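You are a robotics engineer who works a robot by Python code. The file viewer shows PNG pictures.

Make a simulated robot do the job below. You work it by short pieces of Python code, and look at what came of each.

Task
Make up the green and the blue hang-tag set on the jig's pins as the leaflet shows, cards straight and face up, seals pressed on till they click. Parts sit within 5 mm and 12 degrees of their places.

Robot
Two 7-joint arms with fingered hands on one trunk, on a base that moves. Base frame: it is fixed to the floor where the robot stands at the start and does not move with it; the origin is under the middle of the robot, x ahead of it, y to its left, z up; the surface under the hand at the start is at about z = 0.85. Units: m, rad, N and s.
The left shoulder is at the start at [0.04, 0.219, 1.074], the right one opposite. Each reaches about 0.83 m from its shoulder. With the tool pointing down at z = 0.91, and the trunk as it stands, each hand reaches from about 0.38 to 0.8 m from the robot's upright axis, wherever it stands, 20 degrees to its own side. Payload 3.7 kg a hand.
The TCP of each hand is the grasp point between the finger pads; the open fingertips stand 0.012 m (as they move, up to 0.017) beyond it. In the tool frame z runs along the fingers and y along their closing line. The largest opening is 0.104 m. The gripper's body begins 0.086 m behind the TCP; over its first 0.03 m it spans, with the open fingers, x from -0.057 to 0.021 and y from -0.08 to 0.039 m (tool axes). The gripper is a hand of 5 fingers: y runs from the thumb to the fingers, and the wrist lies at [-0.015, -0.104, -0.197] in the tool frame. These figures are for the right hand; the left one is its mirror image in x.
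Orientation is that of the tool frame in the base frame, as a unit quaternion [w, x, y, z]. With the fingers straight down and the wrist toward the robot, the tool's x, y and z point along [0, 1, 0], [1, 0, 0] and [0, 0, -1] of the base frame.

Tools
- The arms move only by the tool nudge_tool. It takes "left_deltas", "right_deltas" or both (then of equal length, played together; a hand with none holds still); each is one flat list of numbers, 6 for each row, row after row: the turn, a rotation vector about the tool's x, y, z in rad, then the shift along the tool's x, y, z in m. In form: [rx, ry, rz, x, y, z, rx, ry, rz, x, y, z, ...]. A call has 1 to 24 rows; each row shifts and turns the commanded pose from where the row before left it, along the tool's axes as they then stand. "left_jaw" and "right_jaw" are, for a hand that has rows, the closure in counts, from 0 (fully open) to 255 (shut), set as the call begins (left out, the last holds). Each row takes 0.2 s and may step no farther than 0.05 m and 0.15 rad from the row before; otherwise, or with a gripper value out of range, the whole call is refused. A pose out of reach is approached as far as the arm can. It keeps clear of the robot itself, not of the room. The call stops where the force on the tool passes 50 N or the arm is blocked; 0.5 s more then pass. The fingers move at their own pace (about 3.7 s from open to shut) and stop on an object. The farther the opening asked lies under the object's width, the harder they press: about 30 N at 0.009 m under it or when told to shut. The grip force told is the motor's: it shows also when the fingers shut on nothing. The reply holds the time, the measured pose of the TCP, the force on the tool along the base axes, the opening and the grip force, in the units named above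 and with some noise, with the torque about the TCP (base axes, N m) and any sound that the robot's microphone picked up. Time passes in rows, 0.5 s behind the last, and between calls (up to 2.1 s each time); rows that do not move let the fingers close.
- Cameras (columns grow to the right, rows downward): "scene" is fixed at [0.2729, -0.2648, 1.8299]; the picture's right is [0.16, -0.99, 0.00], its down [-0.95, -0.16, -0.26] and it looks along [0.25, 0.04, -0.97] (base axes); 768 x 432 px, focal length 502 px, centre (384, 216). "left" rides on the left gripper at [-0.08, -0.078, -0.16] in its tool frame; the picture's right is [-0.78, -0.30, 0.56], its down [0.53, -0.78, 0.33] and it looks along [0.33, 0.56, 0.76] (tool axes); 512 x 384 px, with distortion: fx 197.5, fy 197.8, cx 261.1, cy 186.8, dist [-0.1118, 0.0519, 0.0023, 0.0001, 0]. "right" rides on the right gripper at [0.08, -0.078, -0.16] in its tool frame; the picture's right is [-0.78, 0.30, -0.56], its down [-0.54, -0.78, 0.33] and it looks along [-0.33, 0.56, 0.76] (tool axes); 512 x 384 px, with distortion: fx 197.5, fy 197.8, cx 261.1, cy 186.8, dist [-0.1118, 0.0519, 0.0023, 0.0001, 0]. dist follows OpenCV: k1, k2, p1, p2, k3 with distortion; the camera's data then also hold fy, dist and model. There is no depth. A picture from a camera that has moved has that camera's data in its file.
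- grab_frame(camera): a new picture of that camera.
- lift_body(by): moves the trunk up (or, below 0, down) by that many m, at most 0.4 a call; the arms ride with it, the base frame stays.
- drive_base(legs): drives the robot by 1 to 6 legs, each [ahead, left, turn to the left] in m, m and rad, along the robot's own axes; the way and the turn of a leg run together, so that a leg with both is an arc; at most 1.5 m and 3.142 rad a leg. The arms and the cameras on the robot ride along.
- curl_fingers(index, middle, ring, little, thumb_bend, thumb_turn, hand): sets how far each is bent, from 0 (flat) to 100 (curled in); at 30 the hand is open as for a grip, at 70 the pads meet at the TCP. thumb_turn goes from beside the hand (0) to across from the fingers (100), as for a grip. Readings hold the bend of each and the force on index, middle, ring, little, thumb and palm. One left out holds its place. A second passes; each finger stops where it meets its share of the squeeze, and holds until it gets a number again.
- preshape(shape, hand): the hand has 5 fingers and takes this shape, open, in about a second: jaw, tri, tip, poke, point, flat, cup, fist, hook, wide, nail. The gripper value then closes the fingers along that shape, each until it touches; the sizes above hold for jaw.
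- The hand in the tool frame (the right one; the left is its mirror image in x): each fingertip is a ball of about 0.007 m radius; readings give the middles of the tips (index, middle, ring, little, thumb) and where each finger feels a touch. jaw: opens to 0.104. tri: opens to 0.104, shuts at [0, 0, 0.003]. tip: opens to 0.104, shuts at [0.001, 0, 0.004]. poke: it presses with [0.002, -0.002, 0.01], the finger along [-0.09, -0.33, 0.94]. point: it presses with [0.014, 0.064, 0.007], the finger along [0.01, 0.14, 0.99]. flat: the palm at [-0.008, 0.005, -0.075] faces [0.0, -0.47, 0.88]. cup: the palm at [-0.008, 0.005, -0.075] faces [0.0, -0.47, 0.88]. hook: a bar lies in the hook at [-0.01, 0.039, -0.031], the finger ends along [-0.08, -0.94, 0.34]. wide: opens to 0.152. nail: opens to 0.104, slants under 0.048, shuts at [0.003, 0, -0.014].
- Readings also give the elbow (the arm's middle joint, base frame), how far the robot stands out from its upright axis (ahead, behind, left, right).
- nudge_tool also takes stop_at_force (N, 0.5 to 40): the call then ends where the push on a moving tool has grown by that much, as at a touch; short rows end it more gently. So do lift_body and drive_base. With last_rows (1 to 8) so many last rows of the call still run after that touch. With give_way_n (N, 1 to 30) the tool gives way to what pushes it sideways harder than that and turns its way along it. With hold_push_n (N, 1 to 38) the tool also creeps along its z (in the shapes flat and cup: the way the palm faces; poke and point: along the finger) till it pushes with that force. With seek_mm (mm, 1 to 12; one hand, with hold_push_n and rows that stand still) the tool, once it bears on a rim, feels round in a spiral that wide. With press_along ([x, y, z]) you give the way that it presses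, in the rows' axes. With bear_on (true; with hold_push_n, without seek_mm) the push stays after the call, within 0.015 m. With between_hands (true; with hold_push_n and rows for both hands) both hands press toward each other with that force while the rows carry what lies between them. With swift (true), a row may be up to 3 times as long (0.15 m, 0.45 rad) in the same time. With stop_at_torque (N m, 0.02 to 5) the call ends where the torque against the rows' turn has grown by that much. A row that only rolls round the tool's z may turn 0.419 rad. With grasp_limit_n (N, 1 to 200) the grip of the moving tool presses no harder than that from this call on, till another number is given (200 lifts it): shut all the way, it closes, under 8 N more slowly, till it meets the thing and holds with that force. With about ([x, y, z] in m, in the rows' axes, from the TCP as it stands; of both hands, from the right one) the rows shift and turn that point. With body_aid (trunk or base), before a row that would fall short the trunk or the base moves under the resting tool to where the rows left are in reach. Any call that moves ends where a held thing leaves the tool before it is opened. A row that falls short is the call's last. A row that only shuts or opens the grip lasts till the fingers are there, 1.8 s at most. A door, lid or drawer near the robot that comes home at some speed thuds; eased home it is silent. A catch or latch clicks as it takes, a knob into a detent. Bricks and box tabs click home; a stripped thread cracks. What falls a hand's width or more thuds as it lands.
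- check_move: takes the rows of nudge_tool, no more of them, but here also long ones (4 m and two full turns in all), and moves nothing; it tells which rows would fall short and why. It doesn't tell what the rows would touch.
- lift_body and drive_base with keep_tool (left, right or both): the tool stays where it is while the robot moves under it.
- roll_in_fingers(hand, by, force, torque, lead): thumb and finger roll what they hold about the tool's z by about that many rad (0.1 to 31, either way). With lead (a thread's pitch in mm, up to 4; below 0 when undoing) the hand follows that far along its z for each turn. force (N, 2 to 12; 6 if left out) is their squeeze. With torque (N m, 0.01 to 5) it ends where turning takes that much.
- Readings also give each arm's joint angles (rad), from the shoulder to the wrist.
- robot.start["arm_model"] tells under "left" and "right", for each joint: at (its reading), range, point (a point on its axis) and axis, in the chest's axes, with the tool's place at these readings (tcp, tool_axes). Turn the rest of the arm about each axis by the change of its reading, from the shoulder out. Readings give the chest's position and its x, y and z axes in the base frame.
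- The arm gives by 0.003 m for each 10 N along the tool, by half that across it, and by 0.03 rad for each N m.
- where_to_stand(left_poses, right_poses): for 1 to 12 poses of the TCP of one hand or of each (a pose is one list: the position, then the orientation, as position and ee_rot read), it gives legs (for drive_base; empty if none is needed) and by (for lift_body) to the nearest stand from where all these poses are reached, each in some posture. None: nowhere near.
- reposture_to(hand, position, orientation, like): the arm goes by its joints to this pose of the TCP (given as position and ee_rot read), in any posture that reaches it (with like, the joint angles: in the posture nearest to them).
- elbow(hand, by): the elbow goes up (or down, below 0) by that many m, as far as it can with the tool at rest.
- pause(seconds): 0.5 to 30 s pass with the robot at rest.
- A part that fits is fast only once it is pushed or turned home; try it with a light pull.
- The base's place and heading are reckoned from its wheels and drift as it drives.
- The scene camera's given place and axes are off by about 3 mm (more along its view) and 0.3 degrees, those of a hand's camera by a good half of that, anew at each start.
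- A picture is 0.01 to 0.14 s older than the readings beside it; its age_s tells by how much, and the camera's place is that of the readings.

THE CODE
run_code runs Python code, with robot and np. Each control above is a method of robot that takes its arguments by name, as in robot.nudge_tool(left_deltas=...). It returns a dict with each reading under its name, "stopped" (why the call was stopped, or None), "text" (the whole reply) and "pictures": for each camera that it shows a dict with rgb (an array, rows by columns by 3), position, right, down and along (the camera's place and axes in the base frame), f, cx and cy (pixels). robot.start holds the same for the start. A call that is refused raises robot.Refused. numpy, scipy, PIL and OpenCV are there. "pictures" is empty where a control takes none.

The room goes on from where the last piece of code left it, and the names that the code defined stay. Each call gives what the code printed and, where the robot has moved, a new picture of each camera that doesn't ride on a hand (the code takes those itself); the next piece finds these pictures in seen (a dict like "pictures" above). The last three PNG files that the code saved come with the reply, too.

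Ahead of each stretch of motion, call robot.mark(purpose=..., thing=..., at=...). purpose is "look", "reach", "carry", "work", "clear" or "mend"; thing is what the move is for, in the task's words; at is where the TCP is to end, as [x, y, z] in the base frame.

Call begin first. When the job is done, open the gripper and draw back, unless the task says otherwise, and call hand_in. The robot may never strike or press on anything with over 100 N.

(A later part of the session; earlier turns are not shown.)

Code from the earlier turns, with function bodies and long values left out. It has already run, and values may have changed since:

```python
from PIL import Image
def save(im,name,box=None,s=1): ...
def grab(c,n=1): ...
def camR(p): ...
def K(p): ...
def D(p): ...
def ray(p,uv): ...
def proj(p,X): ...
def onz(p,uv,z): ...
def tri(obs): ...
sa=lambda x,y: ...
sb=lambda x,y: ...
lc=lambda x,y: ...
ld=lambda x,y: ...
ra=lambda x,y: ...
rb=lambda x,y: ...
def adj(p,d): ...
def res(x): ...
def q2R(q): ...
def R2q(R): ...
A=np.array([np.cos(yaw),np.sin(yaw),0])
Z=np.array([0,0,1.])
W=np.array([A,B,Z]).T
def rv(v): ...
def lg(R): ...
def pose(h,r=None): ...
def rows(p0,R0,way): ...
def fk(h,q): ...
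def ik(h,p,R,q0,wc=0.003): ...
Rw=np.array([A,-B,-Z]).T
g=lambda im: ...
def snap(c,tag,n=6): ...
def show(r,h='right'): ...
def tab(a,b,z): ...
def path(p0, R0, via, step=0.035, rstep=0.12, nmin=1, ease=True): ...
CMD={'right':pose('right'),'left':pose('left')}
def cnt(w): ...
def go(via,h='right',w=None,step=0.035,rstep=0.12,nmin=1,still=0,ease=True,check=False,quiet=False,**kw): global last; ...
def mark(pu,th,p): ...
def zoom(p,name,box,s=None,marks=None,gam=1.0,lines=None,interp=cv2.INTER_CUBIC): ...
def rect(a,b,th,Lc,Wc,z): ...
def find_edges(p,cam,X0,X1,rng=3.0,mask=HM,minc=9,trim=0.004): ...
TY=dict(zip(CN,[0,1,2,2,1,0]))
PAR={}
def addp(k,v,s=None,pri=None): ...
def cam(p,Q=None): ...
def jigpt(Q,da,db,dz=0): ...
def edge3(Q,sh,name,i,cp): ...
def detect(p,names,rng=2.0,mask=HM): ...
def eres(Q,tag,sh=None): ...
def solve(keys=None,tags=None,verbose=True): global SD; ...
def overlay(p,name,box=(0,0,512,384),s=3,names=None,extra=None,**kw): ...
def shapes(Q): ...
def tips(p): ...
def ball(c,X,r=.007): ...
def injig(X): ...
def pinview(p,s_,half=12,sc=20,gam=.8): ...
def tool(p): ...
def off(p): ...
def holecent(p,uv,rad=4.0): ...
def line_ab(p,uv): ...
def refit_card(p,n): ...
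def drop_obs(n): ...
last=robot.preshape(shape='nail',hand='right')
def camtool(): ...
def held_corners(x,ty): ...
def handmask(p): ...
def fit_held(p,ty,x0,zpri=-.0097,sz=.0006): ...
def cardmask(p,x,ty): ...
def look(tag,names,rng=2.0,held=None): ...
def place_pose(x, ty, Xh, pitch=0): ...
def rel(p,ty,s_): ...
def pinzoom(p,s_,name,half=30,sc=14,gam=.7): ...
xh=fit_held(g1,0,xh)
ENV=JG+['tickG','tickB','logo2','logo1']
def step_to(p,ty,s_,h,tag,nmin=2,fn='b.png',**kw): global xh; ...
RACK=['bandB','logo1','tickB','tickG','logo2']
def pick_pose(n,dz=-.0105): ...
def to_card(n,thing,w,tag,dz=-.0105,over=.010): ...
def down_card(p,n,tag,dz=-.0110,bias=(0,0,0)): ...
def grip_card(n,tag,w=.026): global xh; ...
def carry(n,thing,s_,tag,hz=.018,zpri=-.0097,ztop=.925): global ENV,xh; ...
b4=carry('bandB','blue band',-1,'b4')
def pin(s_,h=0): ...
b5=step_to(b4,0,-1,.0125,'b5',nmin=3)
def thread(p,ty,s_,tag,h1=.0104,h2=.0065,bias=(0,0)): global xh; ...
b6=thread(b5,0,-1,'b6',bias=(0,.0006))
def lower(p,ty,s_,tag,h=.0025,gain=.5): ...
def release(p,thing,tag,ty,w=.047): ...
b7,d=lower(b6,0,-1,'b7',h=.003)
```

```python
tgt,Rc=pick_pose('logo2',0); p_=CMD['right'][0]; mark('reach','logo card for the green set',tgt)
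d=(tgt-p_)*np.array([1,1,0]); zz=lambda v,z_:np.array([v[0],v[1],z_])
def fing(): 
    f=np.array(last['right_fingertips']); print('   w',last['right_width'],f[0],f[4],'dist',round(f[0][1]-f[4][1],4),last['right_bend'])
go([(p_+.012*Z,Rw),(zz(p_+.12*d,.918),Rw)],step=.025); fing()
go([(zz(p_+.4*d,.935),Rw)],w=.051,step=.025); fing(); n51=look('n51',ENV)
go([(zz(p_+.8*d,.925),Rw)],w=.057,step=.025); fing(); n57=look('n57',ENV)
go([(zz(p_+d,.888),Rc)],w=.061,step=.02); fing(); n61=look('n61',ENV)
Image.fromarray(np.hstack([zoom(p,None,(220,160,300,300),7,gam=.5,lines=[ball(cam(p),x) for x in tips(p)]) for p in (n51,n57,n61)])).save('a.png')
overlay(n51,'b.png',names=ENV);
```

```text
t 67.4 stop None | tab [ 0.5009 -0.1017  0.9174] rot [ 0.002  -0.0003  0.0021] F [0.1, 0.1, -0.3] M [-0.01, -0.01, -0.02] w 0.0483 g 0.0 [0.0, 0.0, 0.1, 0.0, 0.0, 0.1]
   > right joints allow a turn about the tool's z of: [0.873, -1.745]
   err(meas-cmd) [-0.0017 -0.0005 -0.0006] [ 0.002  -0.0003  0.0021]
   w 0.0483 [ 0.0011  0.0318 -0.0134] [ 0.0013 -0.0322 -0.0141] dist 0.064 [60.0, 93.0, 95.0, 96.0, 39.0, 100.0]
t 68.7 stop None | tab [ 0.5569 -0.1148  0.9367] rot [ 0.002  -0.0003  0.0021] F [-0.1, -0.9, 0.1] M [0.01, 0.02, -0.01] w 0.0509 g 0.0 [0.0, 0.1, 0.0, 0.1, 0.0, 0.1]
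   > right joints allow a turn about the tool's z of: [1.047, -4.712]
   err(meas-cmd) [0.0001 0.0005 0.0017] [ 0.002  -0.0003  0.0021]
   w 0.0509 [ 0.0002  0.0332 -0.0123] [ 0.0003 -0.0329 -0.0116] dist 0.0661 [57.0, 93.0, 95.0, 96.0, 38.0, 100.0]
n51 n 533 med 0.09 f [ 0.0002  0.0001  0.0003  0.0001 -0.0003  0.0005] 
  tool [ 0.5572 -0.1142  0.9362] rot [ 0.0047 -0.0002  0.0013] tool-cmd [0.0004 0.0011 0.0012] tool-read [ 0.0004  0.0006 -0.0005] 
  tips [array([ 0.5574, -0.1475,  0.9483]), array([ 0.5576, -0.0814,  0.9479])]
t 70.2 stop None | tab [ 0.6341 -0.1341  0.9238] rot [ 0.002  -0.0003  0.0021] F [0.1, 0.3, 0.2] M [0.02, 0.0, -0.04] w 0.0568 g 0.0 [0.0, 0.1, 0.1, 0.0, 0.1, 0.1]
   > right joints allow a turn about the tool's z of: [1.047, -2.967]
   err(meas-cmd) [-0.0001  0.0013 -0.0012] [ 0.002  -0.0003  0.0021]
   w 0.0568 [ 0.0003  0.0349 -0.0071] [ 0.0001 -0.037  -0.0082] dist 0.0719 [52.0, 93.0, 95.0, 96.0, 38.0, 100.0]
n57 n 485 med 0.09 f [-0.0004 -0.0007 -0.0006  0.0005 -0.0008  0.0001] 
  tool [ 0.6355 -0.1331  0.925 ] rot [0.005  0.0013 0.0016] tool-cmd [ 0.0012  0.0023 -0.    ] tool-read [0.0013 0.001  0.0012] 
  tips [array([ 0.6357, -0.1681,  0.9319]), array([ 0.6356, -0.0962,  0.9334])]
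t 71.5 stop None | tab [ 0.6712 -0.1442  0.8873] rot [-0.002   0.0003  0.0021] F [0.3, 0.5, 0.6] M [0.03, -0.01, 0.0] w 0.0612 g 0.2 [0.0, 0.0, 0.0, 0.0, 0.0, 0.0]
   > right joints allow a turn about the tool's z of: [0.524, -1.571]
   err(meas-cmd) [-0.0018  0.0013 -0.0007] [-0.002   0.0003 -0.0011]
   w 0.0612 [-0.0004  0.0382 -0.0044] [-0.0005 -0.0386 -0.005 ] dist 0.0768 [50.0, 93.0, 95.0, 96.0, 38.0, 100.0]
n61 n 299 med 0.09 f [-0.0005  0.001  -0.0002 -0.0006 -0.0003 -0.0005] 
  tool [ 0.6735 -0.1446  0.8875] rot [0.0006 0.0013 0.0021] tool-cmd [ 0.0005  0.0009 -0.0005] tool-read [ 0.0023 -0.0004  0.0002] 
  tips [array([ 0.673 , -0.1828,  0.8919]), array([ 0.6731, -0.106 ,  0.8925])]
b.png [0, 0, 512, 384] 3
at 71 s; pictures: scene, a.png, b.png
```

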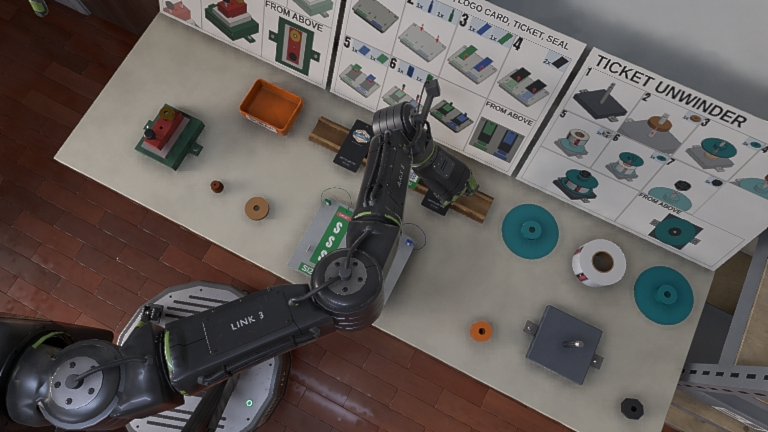

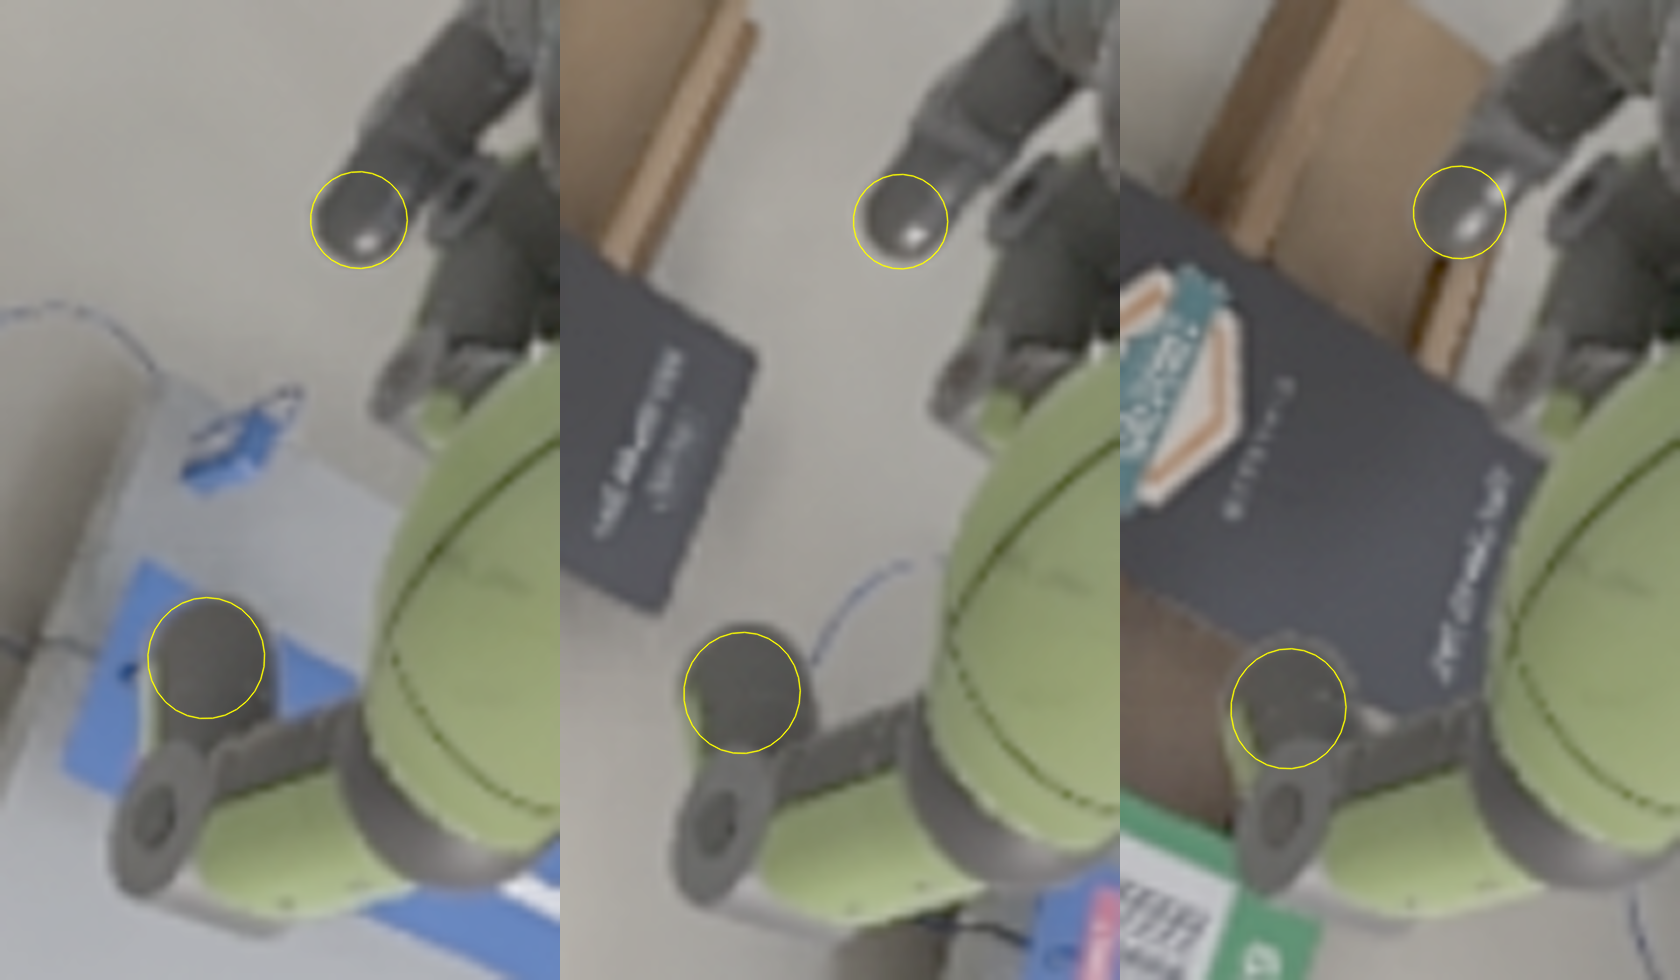

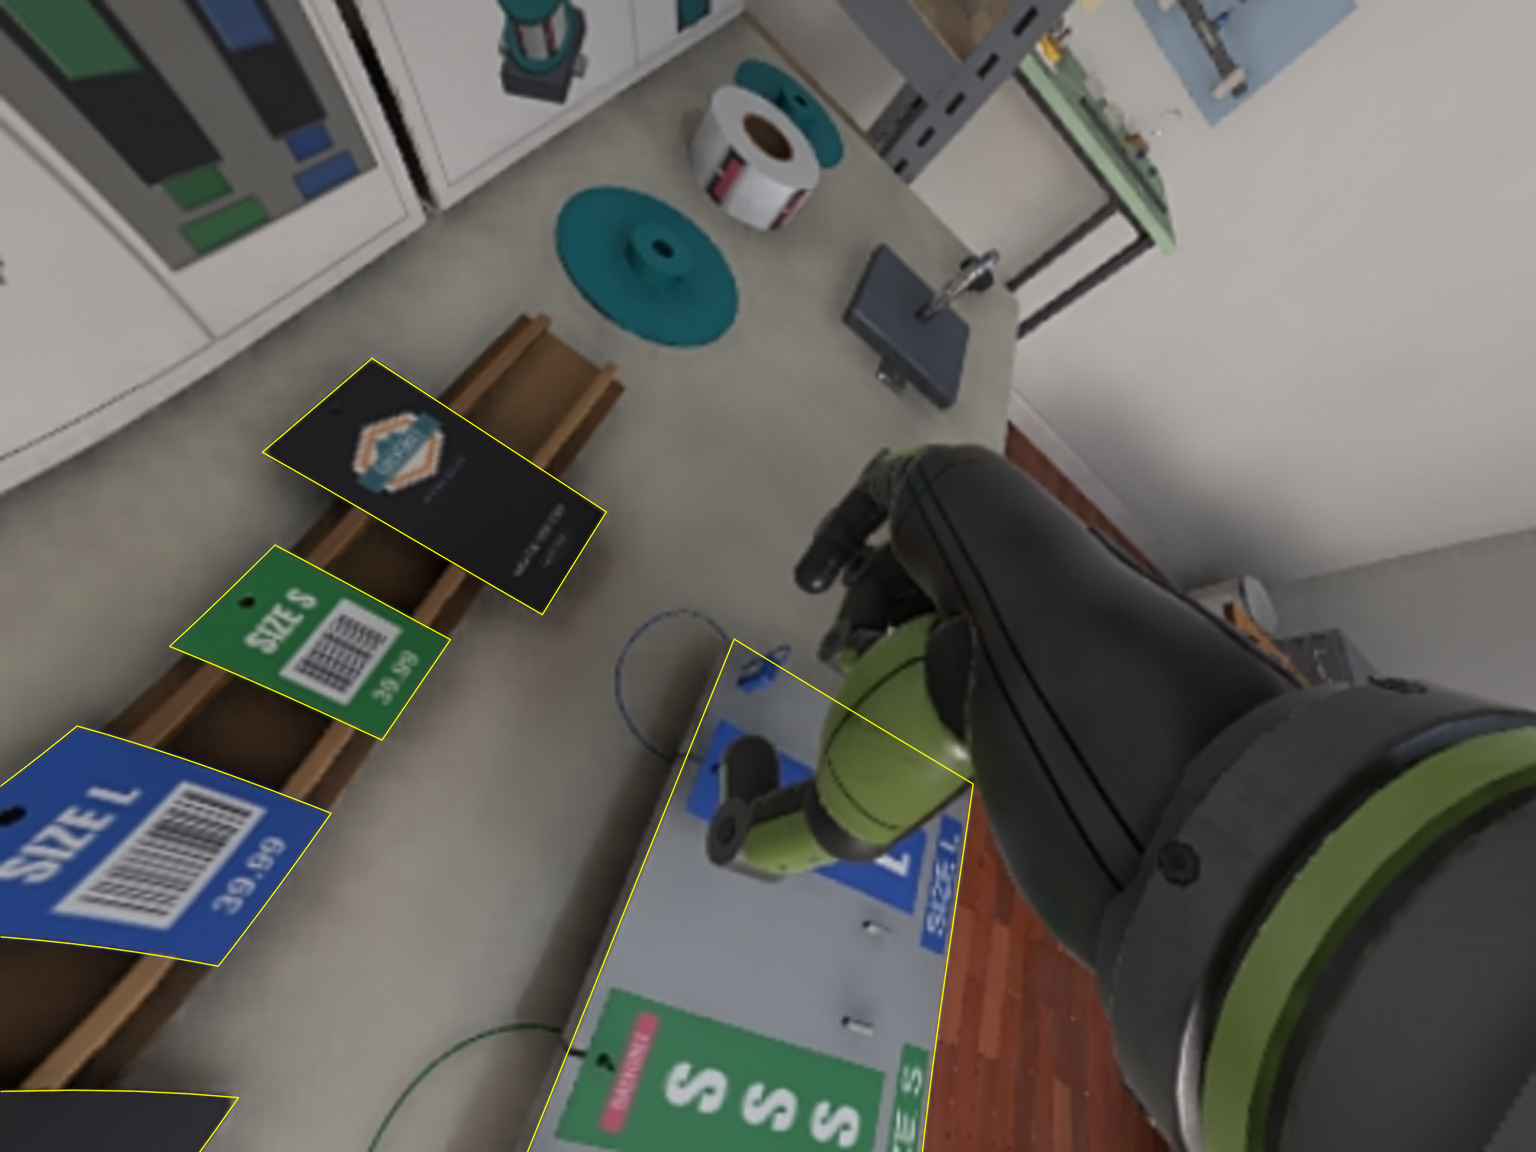

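```python
tgt,Rc=pick_pose('logo2',-.009); o=off(n61)
go([(tgt-o+.012*Z,Rc)],w=.054,nmin=5); fing()
l1=look('l1',ENV); print(W.T@tgt)
overlay(l1,'b.png',(170,130,330,310),6,names=ENV,extra=[ball(cam(l1),x) for x in tips(l1)],gam=.6);
```

```text
t 73.2 stop None | tab [ 0.6712 -0.1444  0.8695] rot [-0.002   0.0003  0.0021] F [-0.1, 0.3, -0.4] M [0.01, -0.02, -0.01] w 0.0539 g 0.1 [0.0, 0.0, 0.0, 0.0, 0.1, 0.0]
   > right joints allow a turn about the tool's z of: [0.524, -1.396]
   err(meas-cmd) [-0.0013  0.002  -0.0006] [-0.002   0.0003 -0.0011]
   w 0.0539 [-0.0007  0.0337 -0.0094] [ 0.     -0.0354 -0.0102] dist 0.0691 [55.0, 93.0, 95.0, 96.0, 38.0, 100.0]
l1 n 280 med 0.12 f [ 0.0001  0.0002 -0.0008 -0.0002  0.0003 -0.0004] 
  tool [ 0.6726 -0.144   0.8707] rot [0.0004 0.0046 0.0014] tool-cmd [0.0001 0.0024 0.0005] tool-read [0.0015 0.0004 0.0012] 
  tips [array([ 0.6718, -0.1777,  0.8801]), array([ 0.6726, -0.1086,  0.8809])]
[ 0.673  -0.1455  0.8576]
b.png [170, 130, 330, 310] 6
at 73 s; pictures: scene, b.png
```

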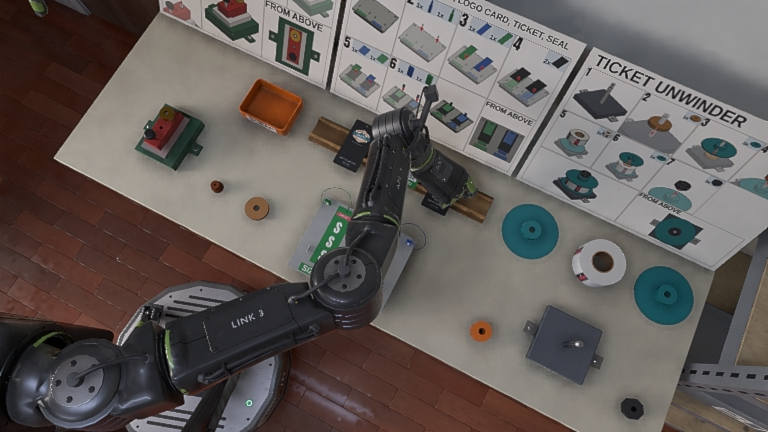

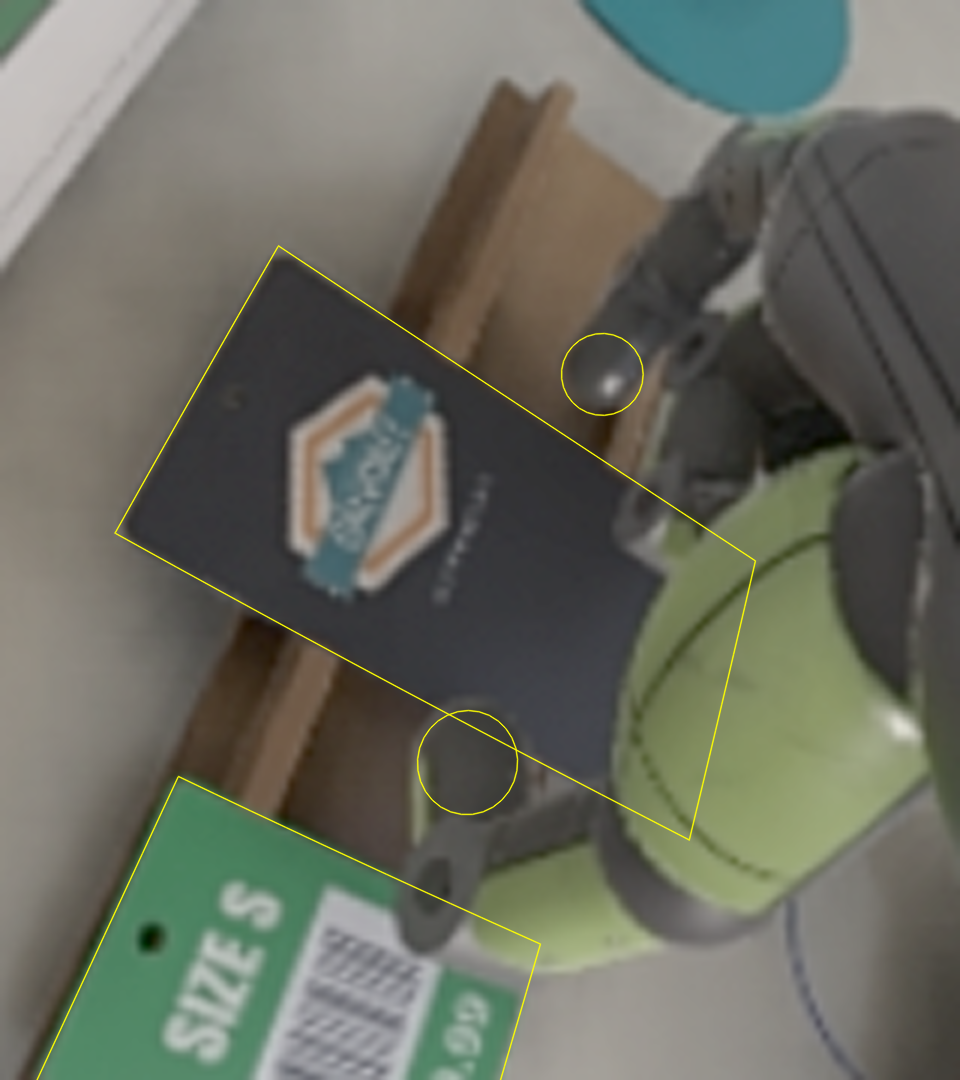

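```python
def pick_pose(n,dz=-.0105):
    c=PAR[n]; return tab(c[0]-.001,c[1]-.0007,PAR['zc'][0]+dz),rv(c[2]*Z)@Rw
def grip_logo(p,n,tag):
    global xh
    dz=PAR['zc'][0]-.0108-tool(p)[0][2]; print('sink',dz)
    go([(CMD['right'][0]+dz*Z,CMD['right'][1])],w=.041,still=4,grasp_limit_n=3); fing()
    if n in RACK: RACK.remove(n)
    q=look(tag,RACK+['jig']); t,R=tool(q); zp=(R.T@(tab(*PAR[n][:2],PAR['zc'][0])-t))[2]; print('rack level in tool',zp)
    xh=fit_held(q,TY[n],[.001,-.001,zp,0,0,0],zpri=zp)
    overlay(q,'b.png',(170,130,330,310),6,names=RACK+[n],gam=.6); return q
l2,e=down_card(l1,'logo2','l2',dz=-.0085,bias=(0,-.0008,0))
if abs(e[2])<.0012 and not last['stopped'] and 'right_touch' not in last: l3=grip_logo(l2,'logo2','l3')
```

```text
t 74.5 stop None | tab [ 0.6732 -0.1465  0.8582] rot [-0.002   0.0003  0.0021] F [-0.5, 0.9, 0.1] M [0.01, -0.02, 0.01] w 0.0539 g 0.2 [0.0, 0.0, 0.1, 0.0, 0.0, 0.0]
   > right joints allow a turn about the tool's z of: [0.524, -1.396]
   err(meas-cmd) [-0.0002  0.0006  0.0006] [-0.002   0.0003 -0.0011]
l2 n 259 med 0.15 f [-0.0007 -0.0002 -0.0002  0.0002 -0.0004 -0.0012] 
  tool [ 0.6733 -0.1459  0.8573] rot [0.0014 0.0016 0.0008] tool-cmd [-0.0001  0.0013 -0.0003] tool-read [ 0.0001  0.0006 -0.0009] 
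  tips [array([ 0.6726, -0.1796,  0.8666]), array([ 0.6734, -0.1105,  0.8675])]
err to target [-0.0002 -0.0004 -0.0009]
sink -0.0014285358748755694
t 75.8 stop None | tab [ 0.6731 -0.1463  0.8587] rot [-0.0036  0.0026  0.0021] F [-0.7, 0.3, 3.6] M [-0.01, -0.01, -0.03] w 0.0514 g 2.4 [2.8, 0.1, 0.0, 0.1, 1.2, 0.1]
   > right_mean force: [0.31, -0.04, 3.03]
   > right_touch: [[0.0014, 0.0272, -0.0074], -, -, -, [-0.0006, -0.0274, -0.0069]]
   > right joints allow a turn about the tool's z of: [0.524, -1.396]
   err(meas-cmd) [-0.0003  0.0008  0.0025] [-0.0036  0.0026 -0.0011]
   w 0.0514 [ 0.0008  0.0305 -0.0137] [ 0.0001 -0.0315 -0.0106] dist 0.062 [60.0, 97.0, 98.0, 99.0, 38.0, 100.0]
l3 n 196 med 0.13 f [-0.0005 -0.0003 -0.0002  0.0001  0.0003  0.0001] 
  tool [ 0.6732 -0.1458  0.8581] rot [-0.0013  0.0031  0.003 ] tool-cmd [-0.0002  0.0013  0.0019] tool-read [ 0.      0.0005 -0.0006] 
  tips [array([ 0.6739, -0.1763,  0.8718]), array([ 0.6734, -0.1143,  0.8686])]
rack level in tool -0.008575522215678654
held [ 0.0011  0.     -0.0084  0.0112 -0.0034  0.0119] sd [0.0001 0.0003 0.0006 0.008  0.0095 0.0029] res 0.08 hole [ 0.0492  0.0006 -0.008 ] dpx [0.2507 0.2127]
b.png [170, 130, 330, 310] 6
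at 76 s; pictures: scene, b.png
```

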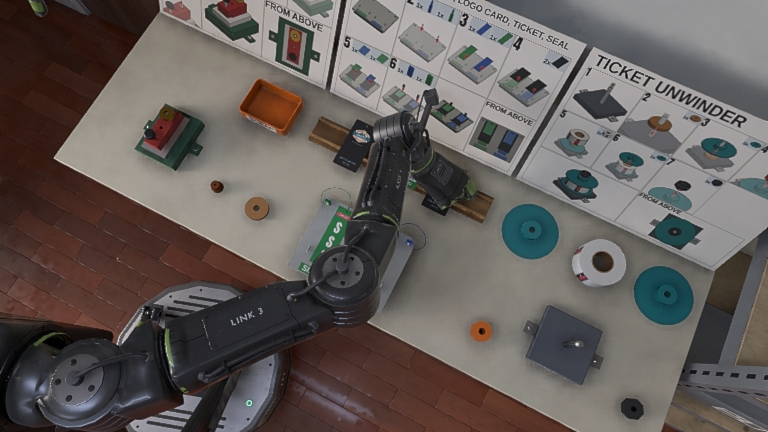

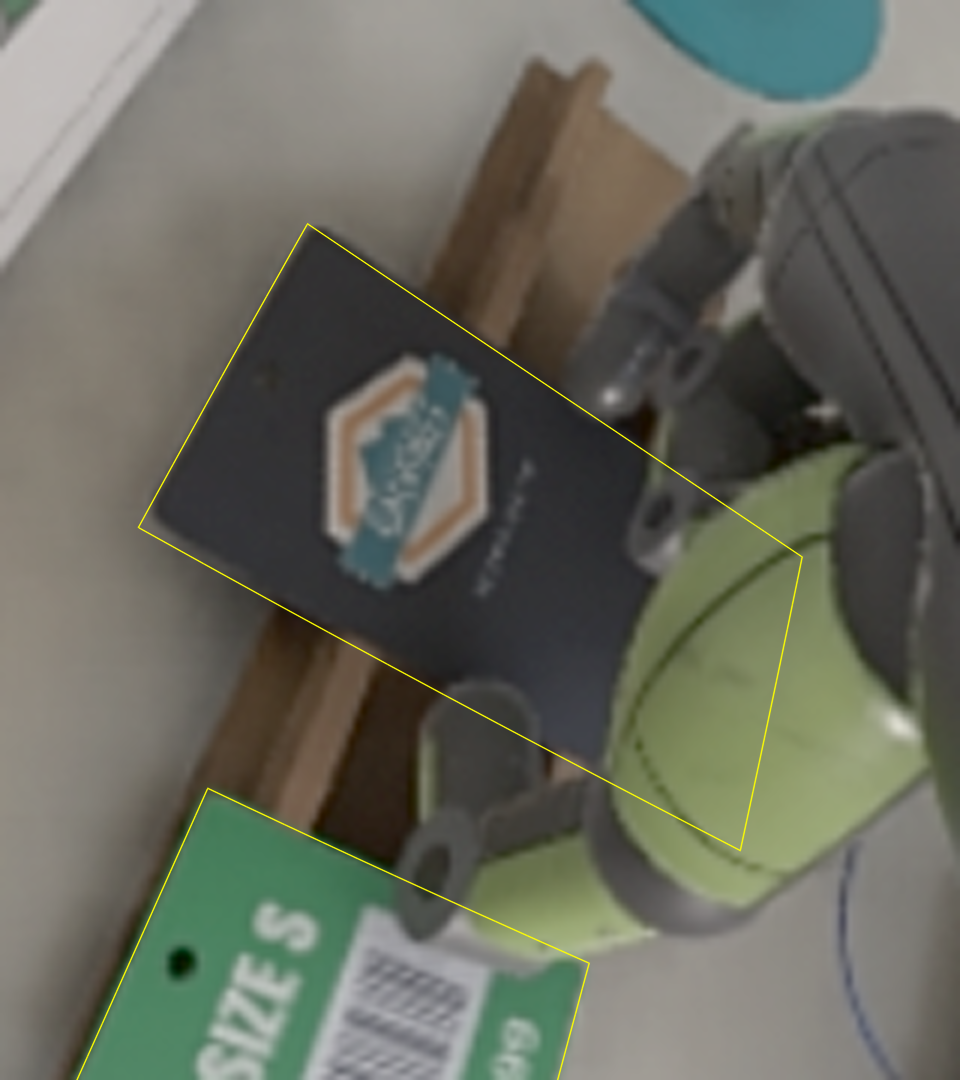

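```python
mark('carry','logo card for the green set',pin(1,-.005)-.049*A)
go([(CMD['right'][0]+.010*Z,CMD['right'][1])],step=.0025); fing()
l4=look('l4',RACK+['jig']); xh=fit_held(l4,1,xh,zpri=-.0085,sz=.001)
Image.fromarray(np.hstack([zoom(p,None,(180,160,290,290),7,gam=.55) for p in (l3,l4)])).save('a.png')
```

```text
t 77.7 stop stopped in row 6 (right hand): the held thing left the tool; the commanded pose is now the measured one | tab [ 0.6721 -0.1474  0.865 ] rot [-0.002   0.0003  0.0021] F [-0.4, 0.1, -0.3] M [-0.02, 0.0, -0.01] w 0.042 g 0.0 [0.0, 0.0, 0.0, 0.1, 0.1, 0.1]
   > right joints allow a turn about the tool's z of: [0.524, -1.396]
   > stopped in row 6 (right hand): the held thing left the tool; the commanded pose is now the measured one
   err(meas-cmd) [0. 0. 0.] [0. 0. 0.]
   w 0.042 [ 0.0008  0.0276 -0.0141] [ 0.002  -0.0277 -0.0147] dist 0.0553 [64.0, 93.0, 97.0, 97.0, 42.0, 100.0]
l4 n 205 med 0.13 f [-0.0003 -0.0011  0.0007  0.0011  0.0004  0.0002] 
  tool [ 0.6731 -0.1461  0.8667] rot [-0.0004  0.0024  0.0025] tool-cmd [0.001  0.0013 0.0017] tool-read [0.001  0.0013 0.0017] 
  tips [array([ 0.6738, -0.1737,  0.8808]), array([ 0.6751, -0.1184,  0.8814])]
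held [ 0.0019 -0.0006 -0.0069  0.0756 -0.0285  0.0149] sd [0.0001 0.0004 0.0009 0.0096 0.0081 0.003 ] res 0.07 hole [ 0.05    0.0001 -0.0053] dpx [0.2949 0.0496]
at 78 s; pictures: scene, a.png
```

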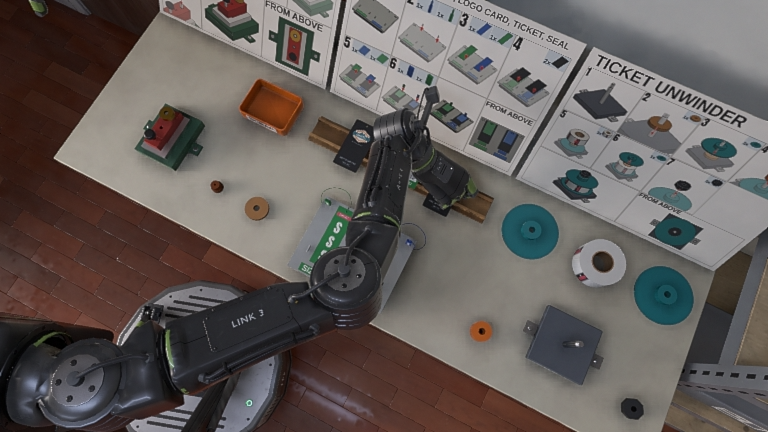

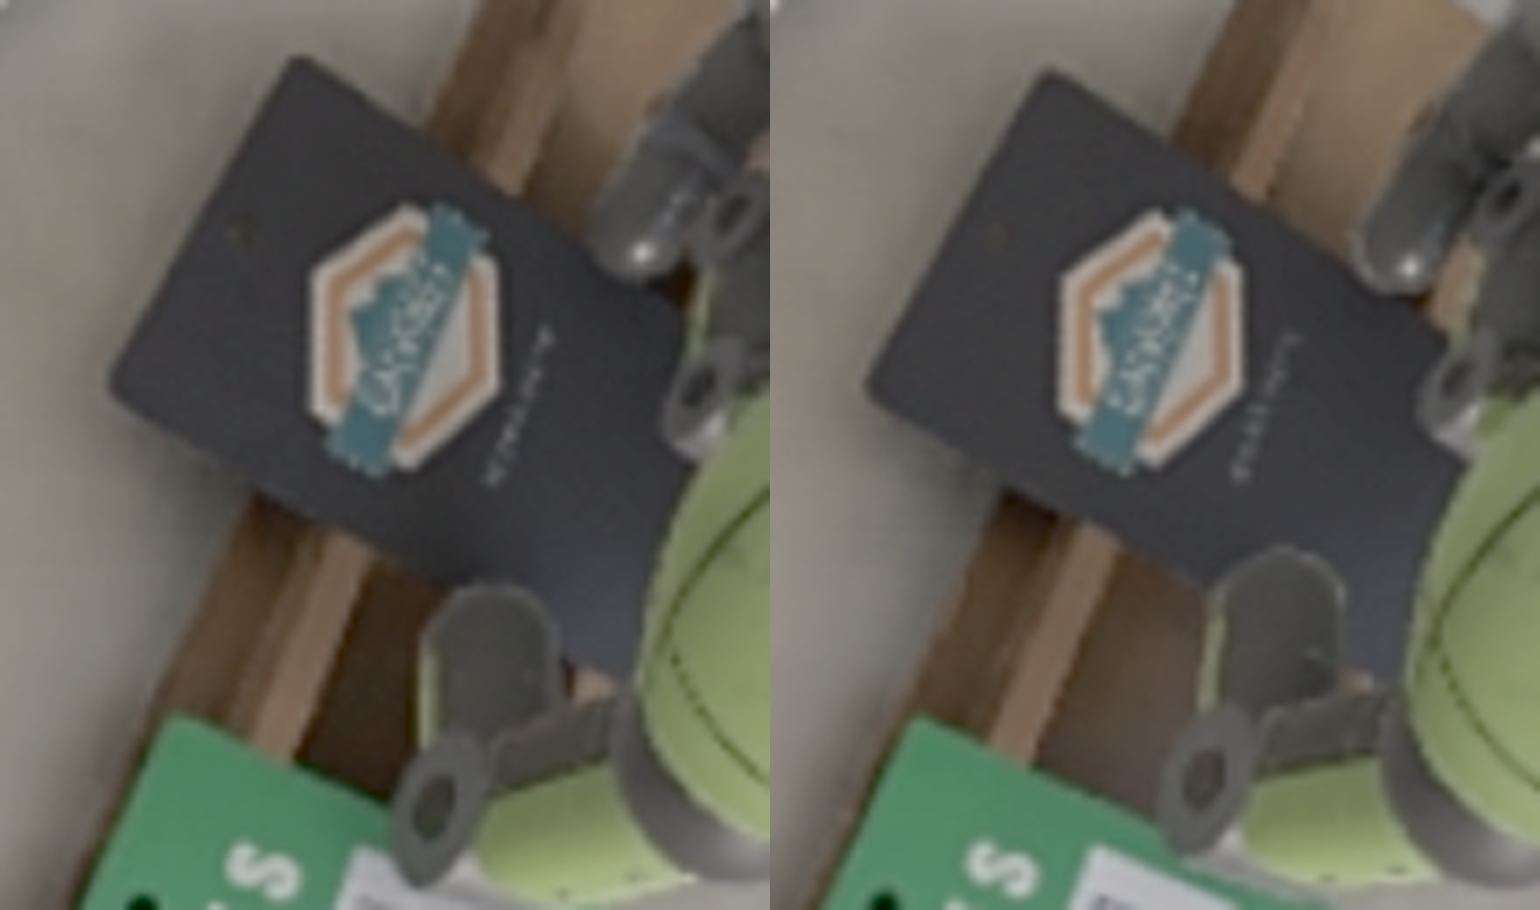

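```python
drop_obs_backup=None
HM2=handmask(l4)
old=PAR['logo2'].copy(); refit_card(l4,'logo2'); print(old)
RACK.append('logo2')
tgt,Rc=pick_pose('logo2',-.0110); mark('mend','logo card for the green set',tgt)
go([(CMD['right'][0]+tab(0,.0003,.001),Rc)],w=.053,still=3,grasp_limit_n=200); fing()
l5=look('l5',RACK+['jig'])
l6,e=down_card(l5,'logo2','l6',dz=-.0110,bias=(0,0,0))
overlay(l6,'a.png',(170,130,330,310),6,names=RACK,extra=[ball(cam(l6),x) for x in tips(l6)],gam=.6);
```

```text
logo2 [ 0.6743 -0.1442 -0.0053]
[ 0.6745 -0.1448 -0.0032]
t 78.7 stop None | tab [ 0.6731 -0.146   0.8673] rot [-0.002   0.0003  0.0021] F [0.2, 0.7, 0.1] M [0.0, -0.01, 0.01] w 0.0532 g 0.1 [0.0, 0.2, 0.0, 0.0, 0.0, 0.0]
   > right_mean force: [0.48, 0.1, 0.11]
   > right joints allow a turn about the tool's z of: [0.524, -1.396]
   err(meas-cmd) [0.0009 0.001  0.0013] [-0.002   0.0003 -0.0032]
   w 0.0532 [-0.0002  0.0332 -0.0099] [-0.0001 -0.0334 -0.0105] dist 0.0666 [56.0, 93.0, 95.0, 96.0, 38.0, 100.0]
l5 n 243 med 0.12 f [-0.0013  0.0004 -0.0007 -0.0006 -0.0003  0.0006] 
  tool [ 0.6733 -0.1463  0.8678] rot [0.0007 0.0032 0.0018] tool-cmd [0.0011 0.0007 0.0018] tool-read [ 0.0002 -0.0003  0.0005] 
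  tips [array([ 0.673 , -0.1795,  0.8777]), array([ 0.6732, -0.1129,  0.8784])]
t 79.9 stop None | tab [ 0.6713 -0.1443  0.8549] rot [-0.002   0.0003  0.0021] F [-0.8, -0.3, -0.2] M [-0.04, -0.02, 0.02] w 0.0532 g 0.0 [0.1, 0.1, 0.1, 0.1, 0.2, 0.1]
   > right joints allow a turn about the tool's z of: [0.524, -1.396]
   err(meas-cmd) [-0.0008  0.0013  0.0011] [-0.002   0.0003 -0.0032]
l6 n 267 med 0.12 f [ 0.0003  0.0009 -0.0007 -0.0005  0.0007  0.0001] 
  tool [ 0.673  -0.1442  0.8552] rot [0.0004 0.0013 0.0022] tool-cmd [0.0009 0.0014 0.0014] tool-read [0.0016 0.0001 0.0003] 
  tips [array([ 0.6729, -0.1787,  0.8658]), array([ 0.6729, -0.1108,  0.8657])]
err to target [-0.0003  0.0007 -0.0005]
a.png [170, 130, 330, 310] 6
at 80 s; pictures: scene, a.png
```

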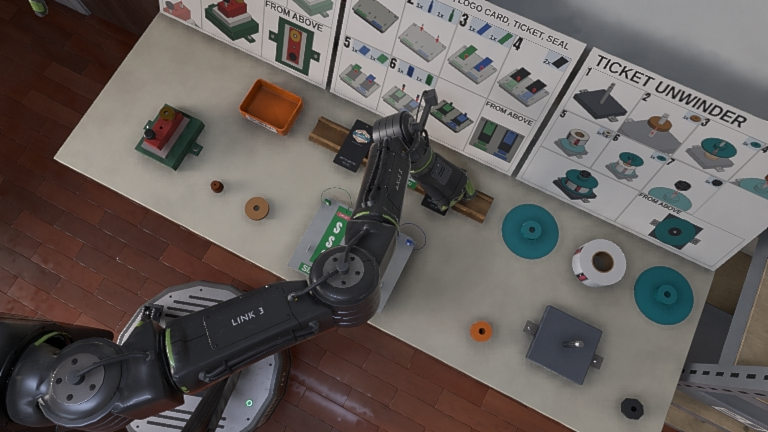

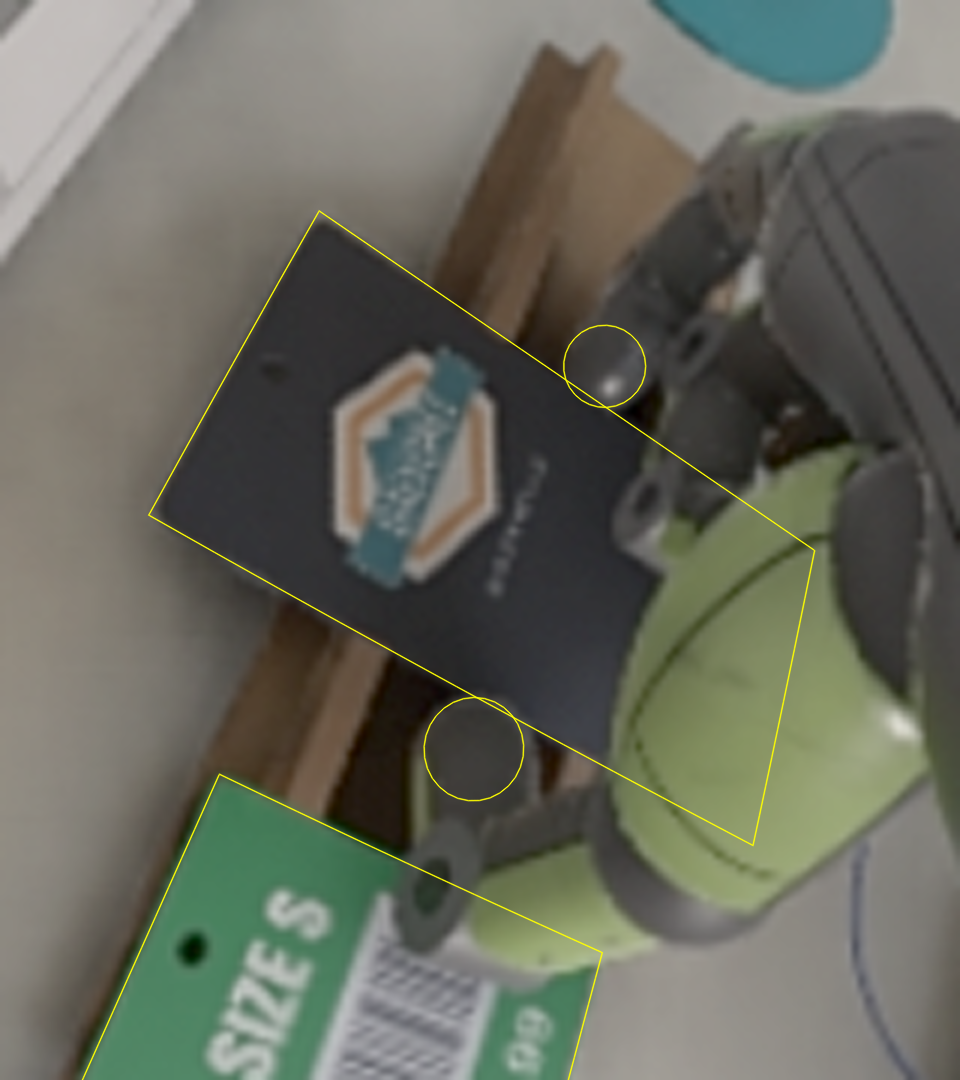

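```python
l7=grip_card('logo2','l7',w=.041); fing()
```

```text
t 81.0 stop None | tab [ 0.6718 -0.144   0.8546] rot [-0.002   0.0003  0.0021] F [-0.2, -0.4, 1.6] M [0.0, -0.01, 0.0] w 0.0501 g 3.2 [2.4, 0.0, 0.1, 0.0, 2.6, 0.0]
   > right_mean force: [-0.11, 0.03, 0.85]
   > right_touch: [[0.0003, 0.0271, -0.0089], -, -, -, [-0.0002, -0.0257, -0.0098]]
   > right joints allow a turn about the tool's z of: [0.524, -1.396]
   err(meas-cmd) [-0.0003  0.0016  0.0008] [-0.002   0.0003 -0.0032]
[0.0011, 0.0305, -0.0117] [-0.0005, -0.0332, -0.0127]
l7 n 201 med 0.14 f [-0.     -0.0001 -0.0009 -0.0002  0.0005 -0.0001] 
  tool [ 0.6728 -0.1443  0.8557] rot [-0.0004  0.0036  0.0032] tool-cmd [0.0007 0.0013 0.0019] tool-read [ 0.001  -0.0003  0.0011] 
  tips [array([ 0.6738, -0.1748,  0.8674]), array([ 0.6724, -0.1111,  0.8684])]
rack level in tool -0.010975480966623364
held [ 0.0015  0.0002 -0.0096 -0.0003  0.0025  0.0004] sd [0.0001 0.0003 0.0006 0.0082 0.0091 0.0029] res 0.08 hole [ 0.0497  0.0002 -0.0096] dpx [0.0971 0.1267]
b.png [170, 130, 330, 310] 6
   w 0.0501 [ 0.0011  0.0305 -0.0117] [-0.0005 -0.0332 -0.0127] dist 0.0637 [59.0, 96.0, 98.0, 99.0, 38.0, 100.0]
at 81 s; pictures: scene, b.png
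```

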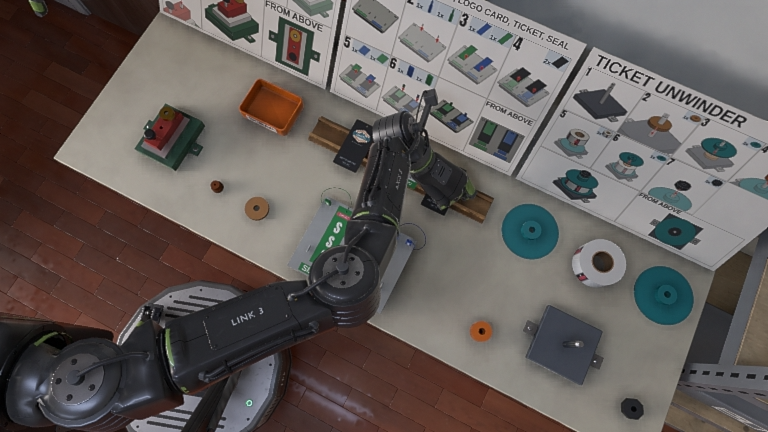

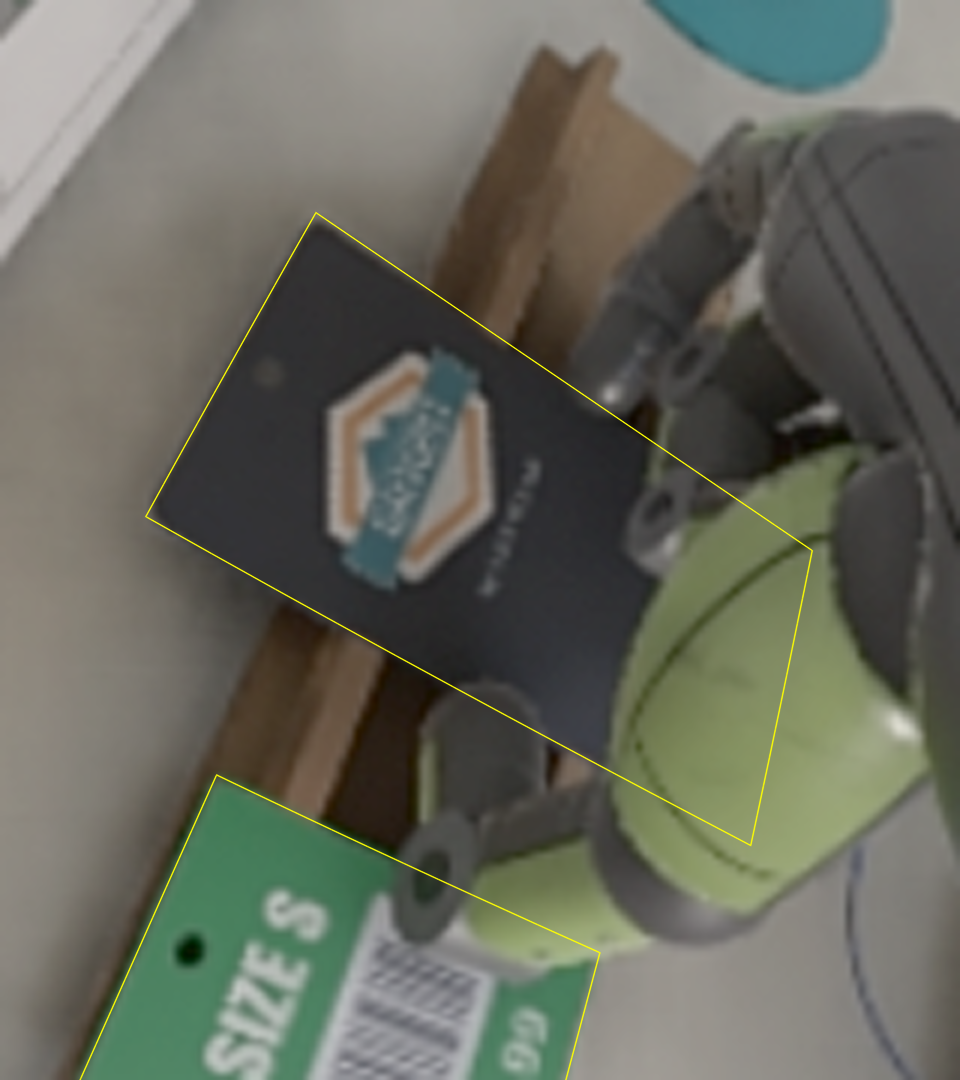

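```python
mark('carry','logo card for the green set',pin(1,-.005)-.049*A)
go([(CMD['right'][0]+.011*Z,CMD['right'][1])],step=.002); fing()
l8=look('l8',RACK+['jig']); xh=fit_held(l8,1,xh,zpri=-.0095,sz=.001)
Image.fromarray(np.hstack([zoom(p,None,(180,160,290,290),7,gam=.55) for p in (l7,l8)])).save('a.png')
```

```text
t 82.9 stop None | tab [ 0.6729 -0.1449  0.8663] rot [-0.002   0.0003  0.0021] F [-0.2, 0.5, -0.2] M [-0.01, 0.0, 0.0] w 0.0499 g 3.3 [1.5, 0.0, 0.1, 0.0, 1.3, 0.1]
   > right_touch: [[-0.0004, 0.0278, -0.0066], -, -, -, [0.0027, -0.0274, -0.0058]]
   > right joints allow a turn about the tool's z of: [0.524, -1.396]
   err(meas-cmd) [0.0008 0.0007 0.0015] [-0.002   0.0003 -0.0032]
   w 0.0499 [ 0.0011  0.0299 -0.0126] [-0.0003 -0.0309 -0.013 ] dist 0.0608 [61.0, 97.0, 98.0, 99.0, 38.0, 100.0]
l8 n 205 med 0.11 f [ 0.0004  0.0004 -0.0002 -0.0002  0.0006 -0.0003] 
  tool [ 0.6736 -0.1441  0.8667] rot [-0.0005  0.0027  0.0024] tool-cmd [0.0015 0.0015 0.0019] tool-read [0.0007 0.0008 0.0004] 
  tips [array([ 0.6746, -0.174 ,  0.8793]), array([ 0.6733, -0.1132,  0.8797])]
held [ 0.0014 -0.0004 -0.0085 -0.0066 -0.0235  0.0013] sd [0.0001 0.0004 0.0009 0.0111 0.0098 0.0031] res 0.08 hole [ 0.0495 -0.0003 -0.0072] dpx [0.4798 0.1177]
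at 83 s; pictures: scene, a.png
```

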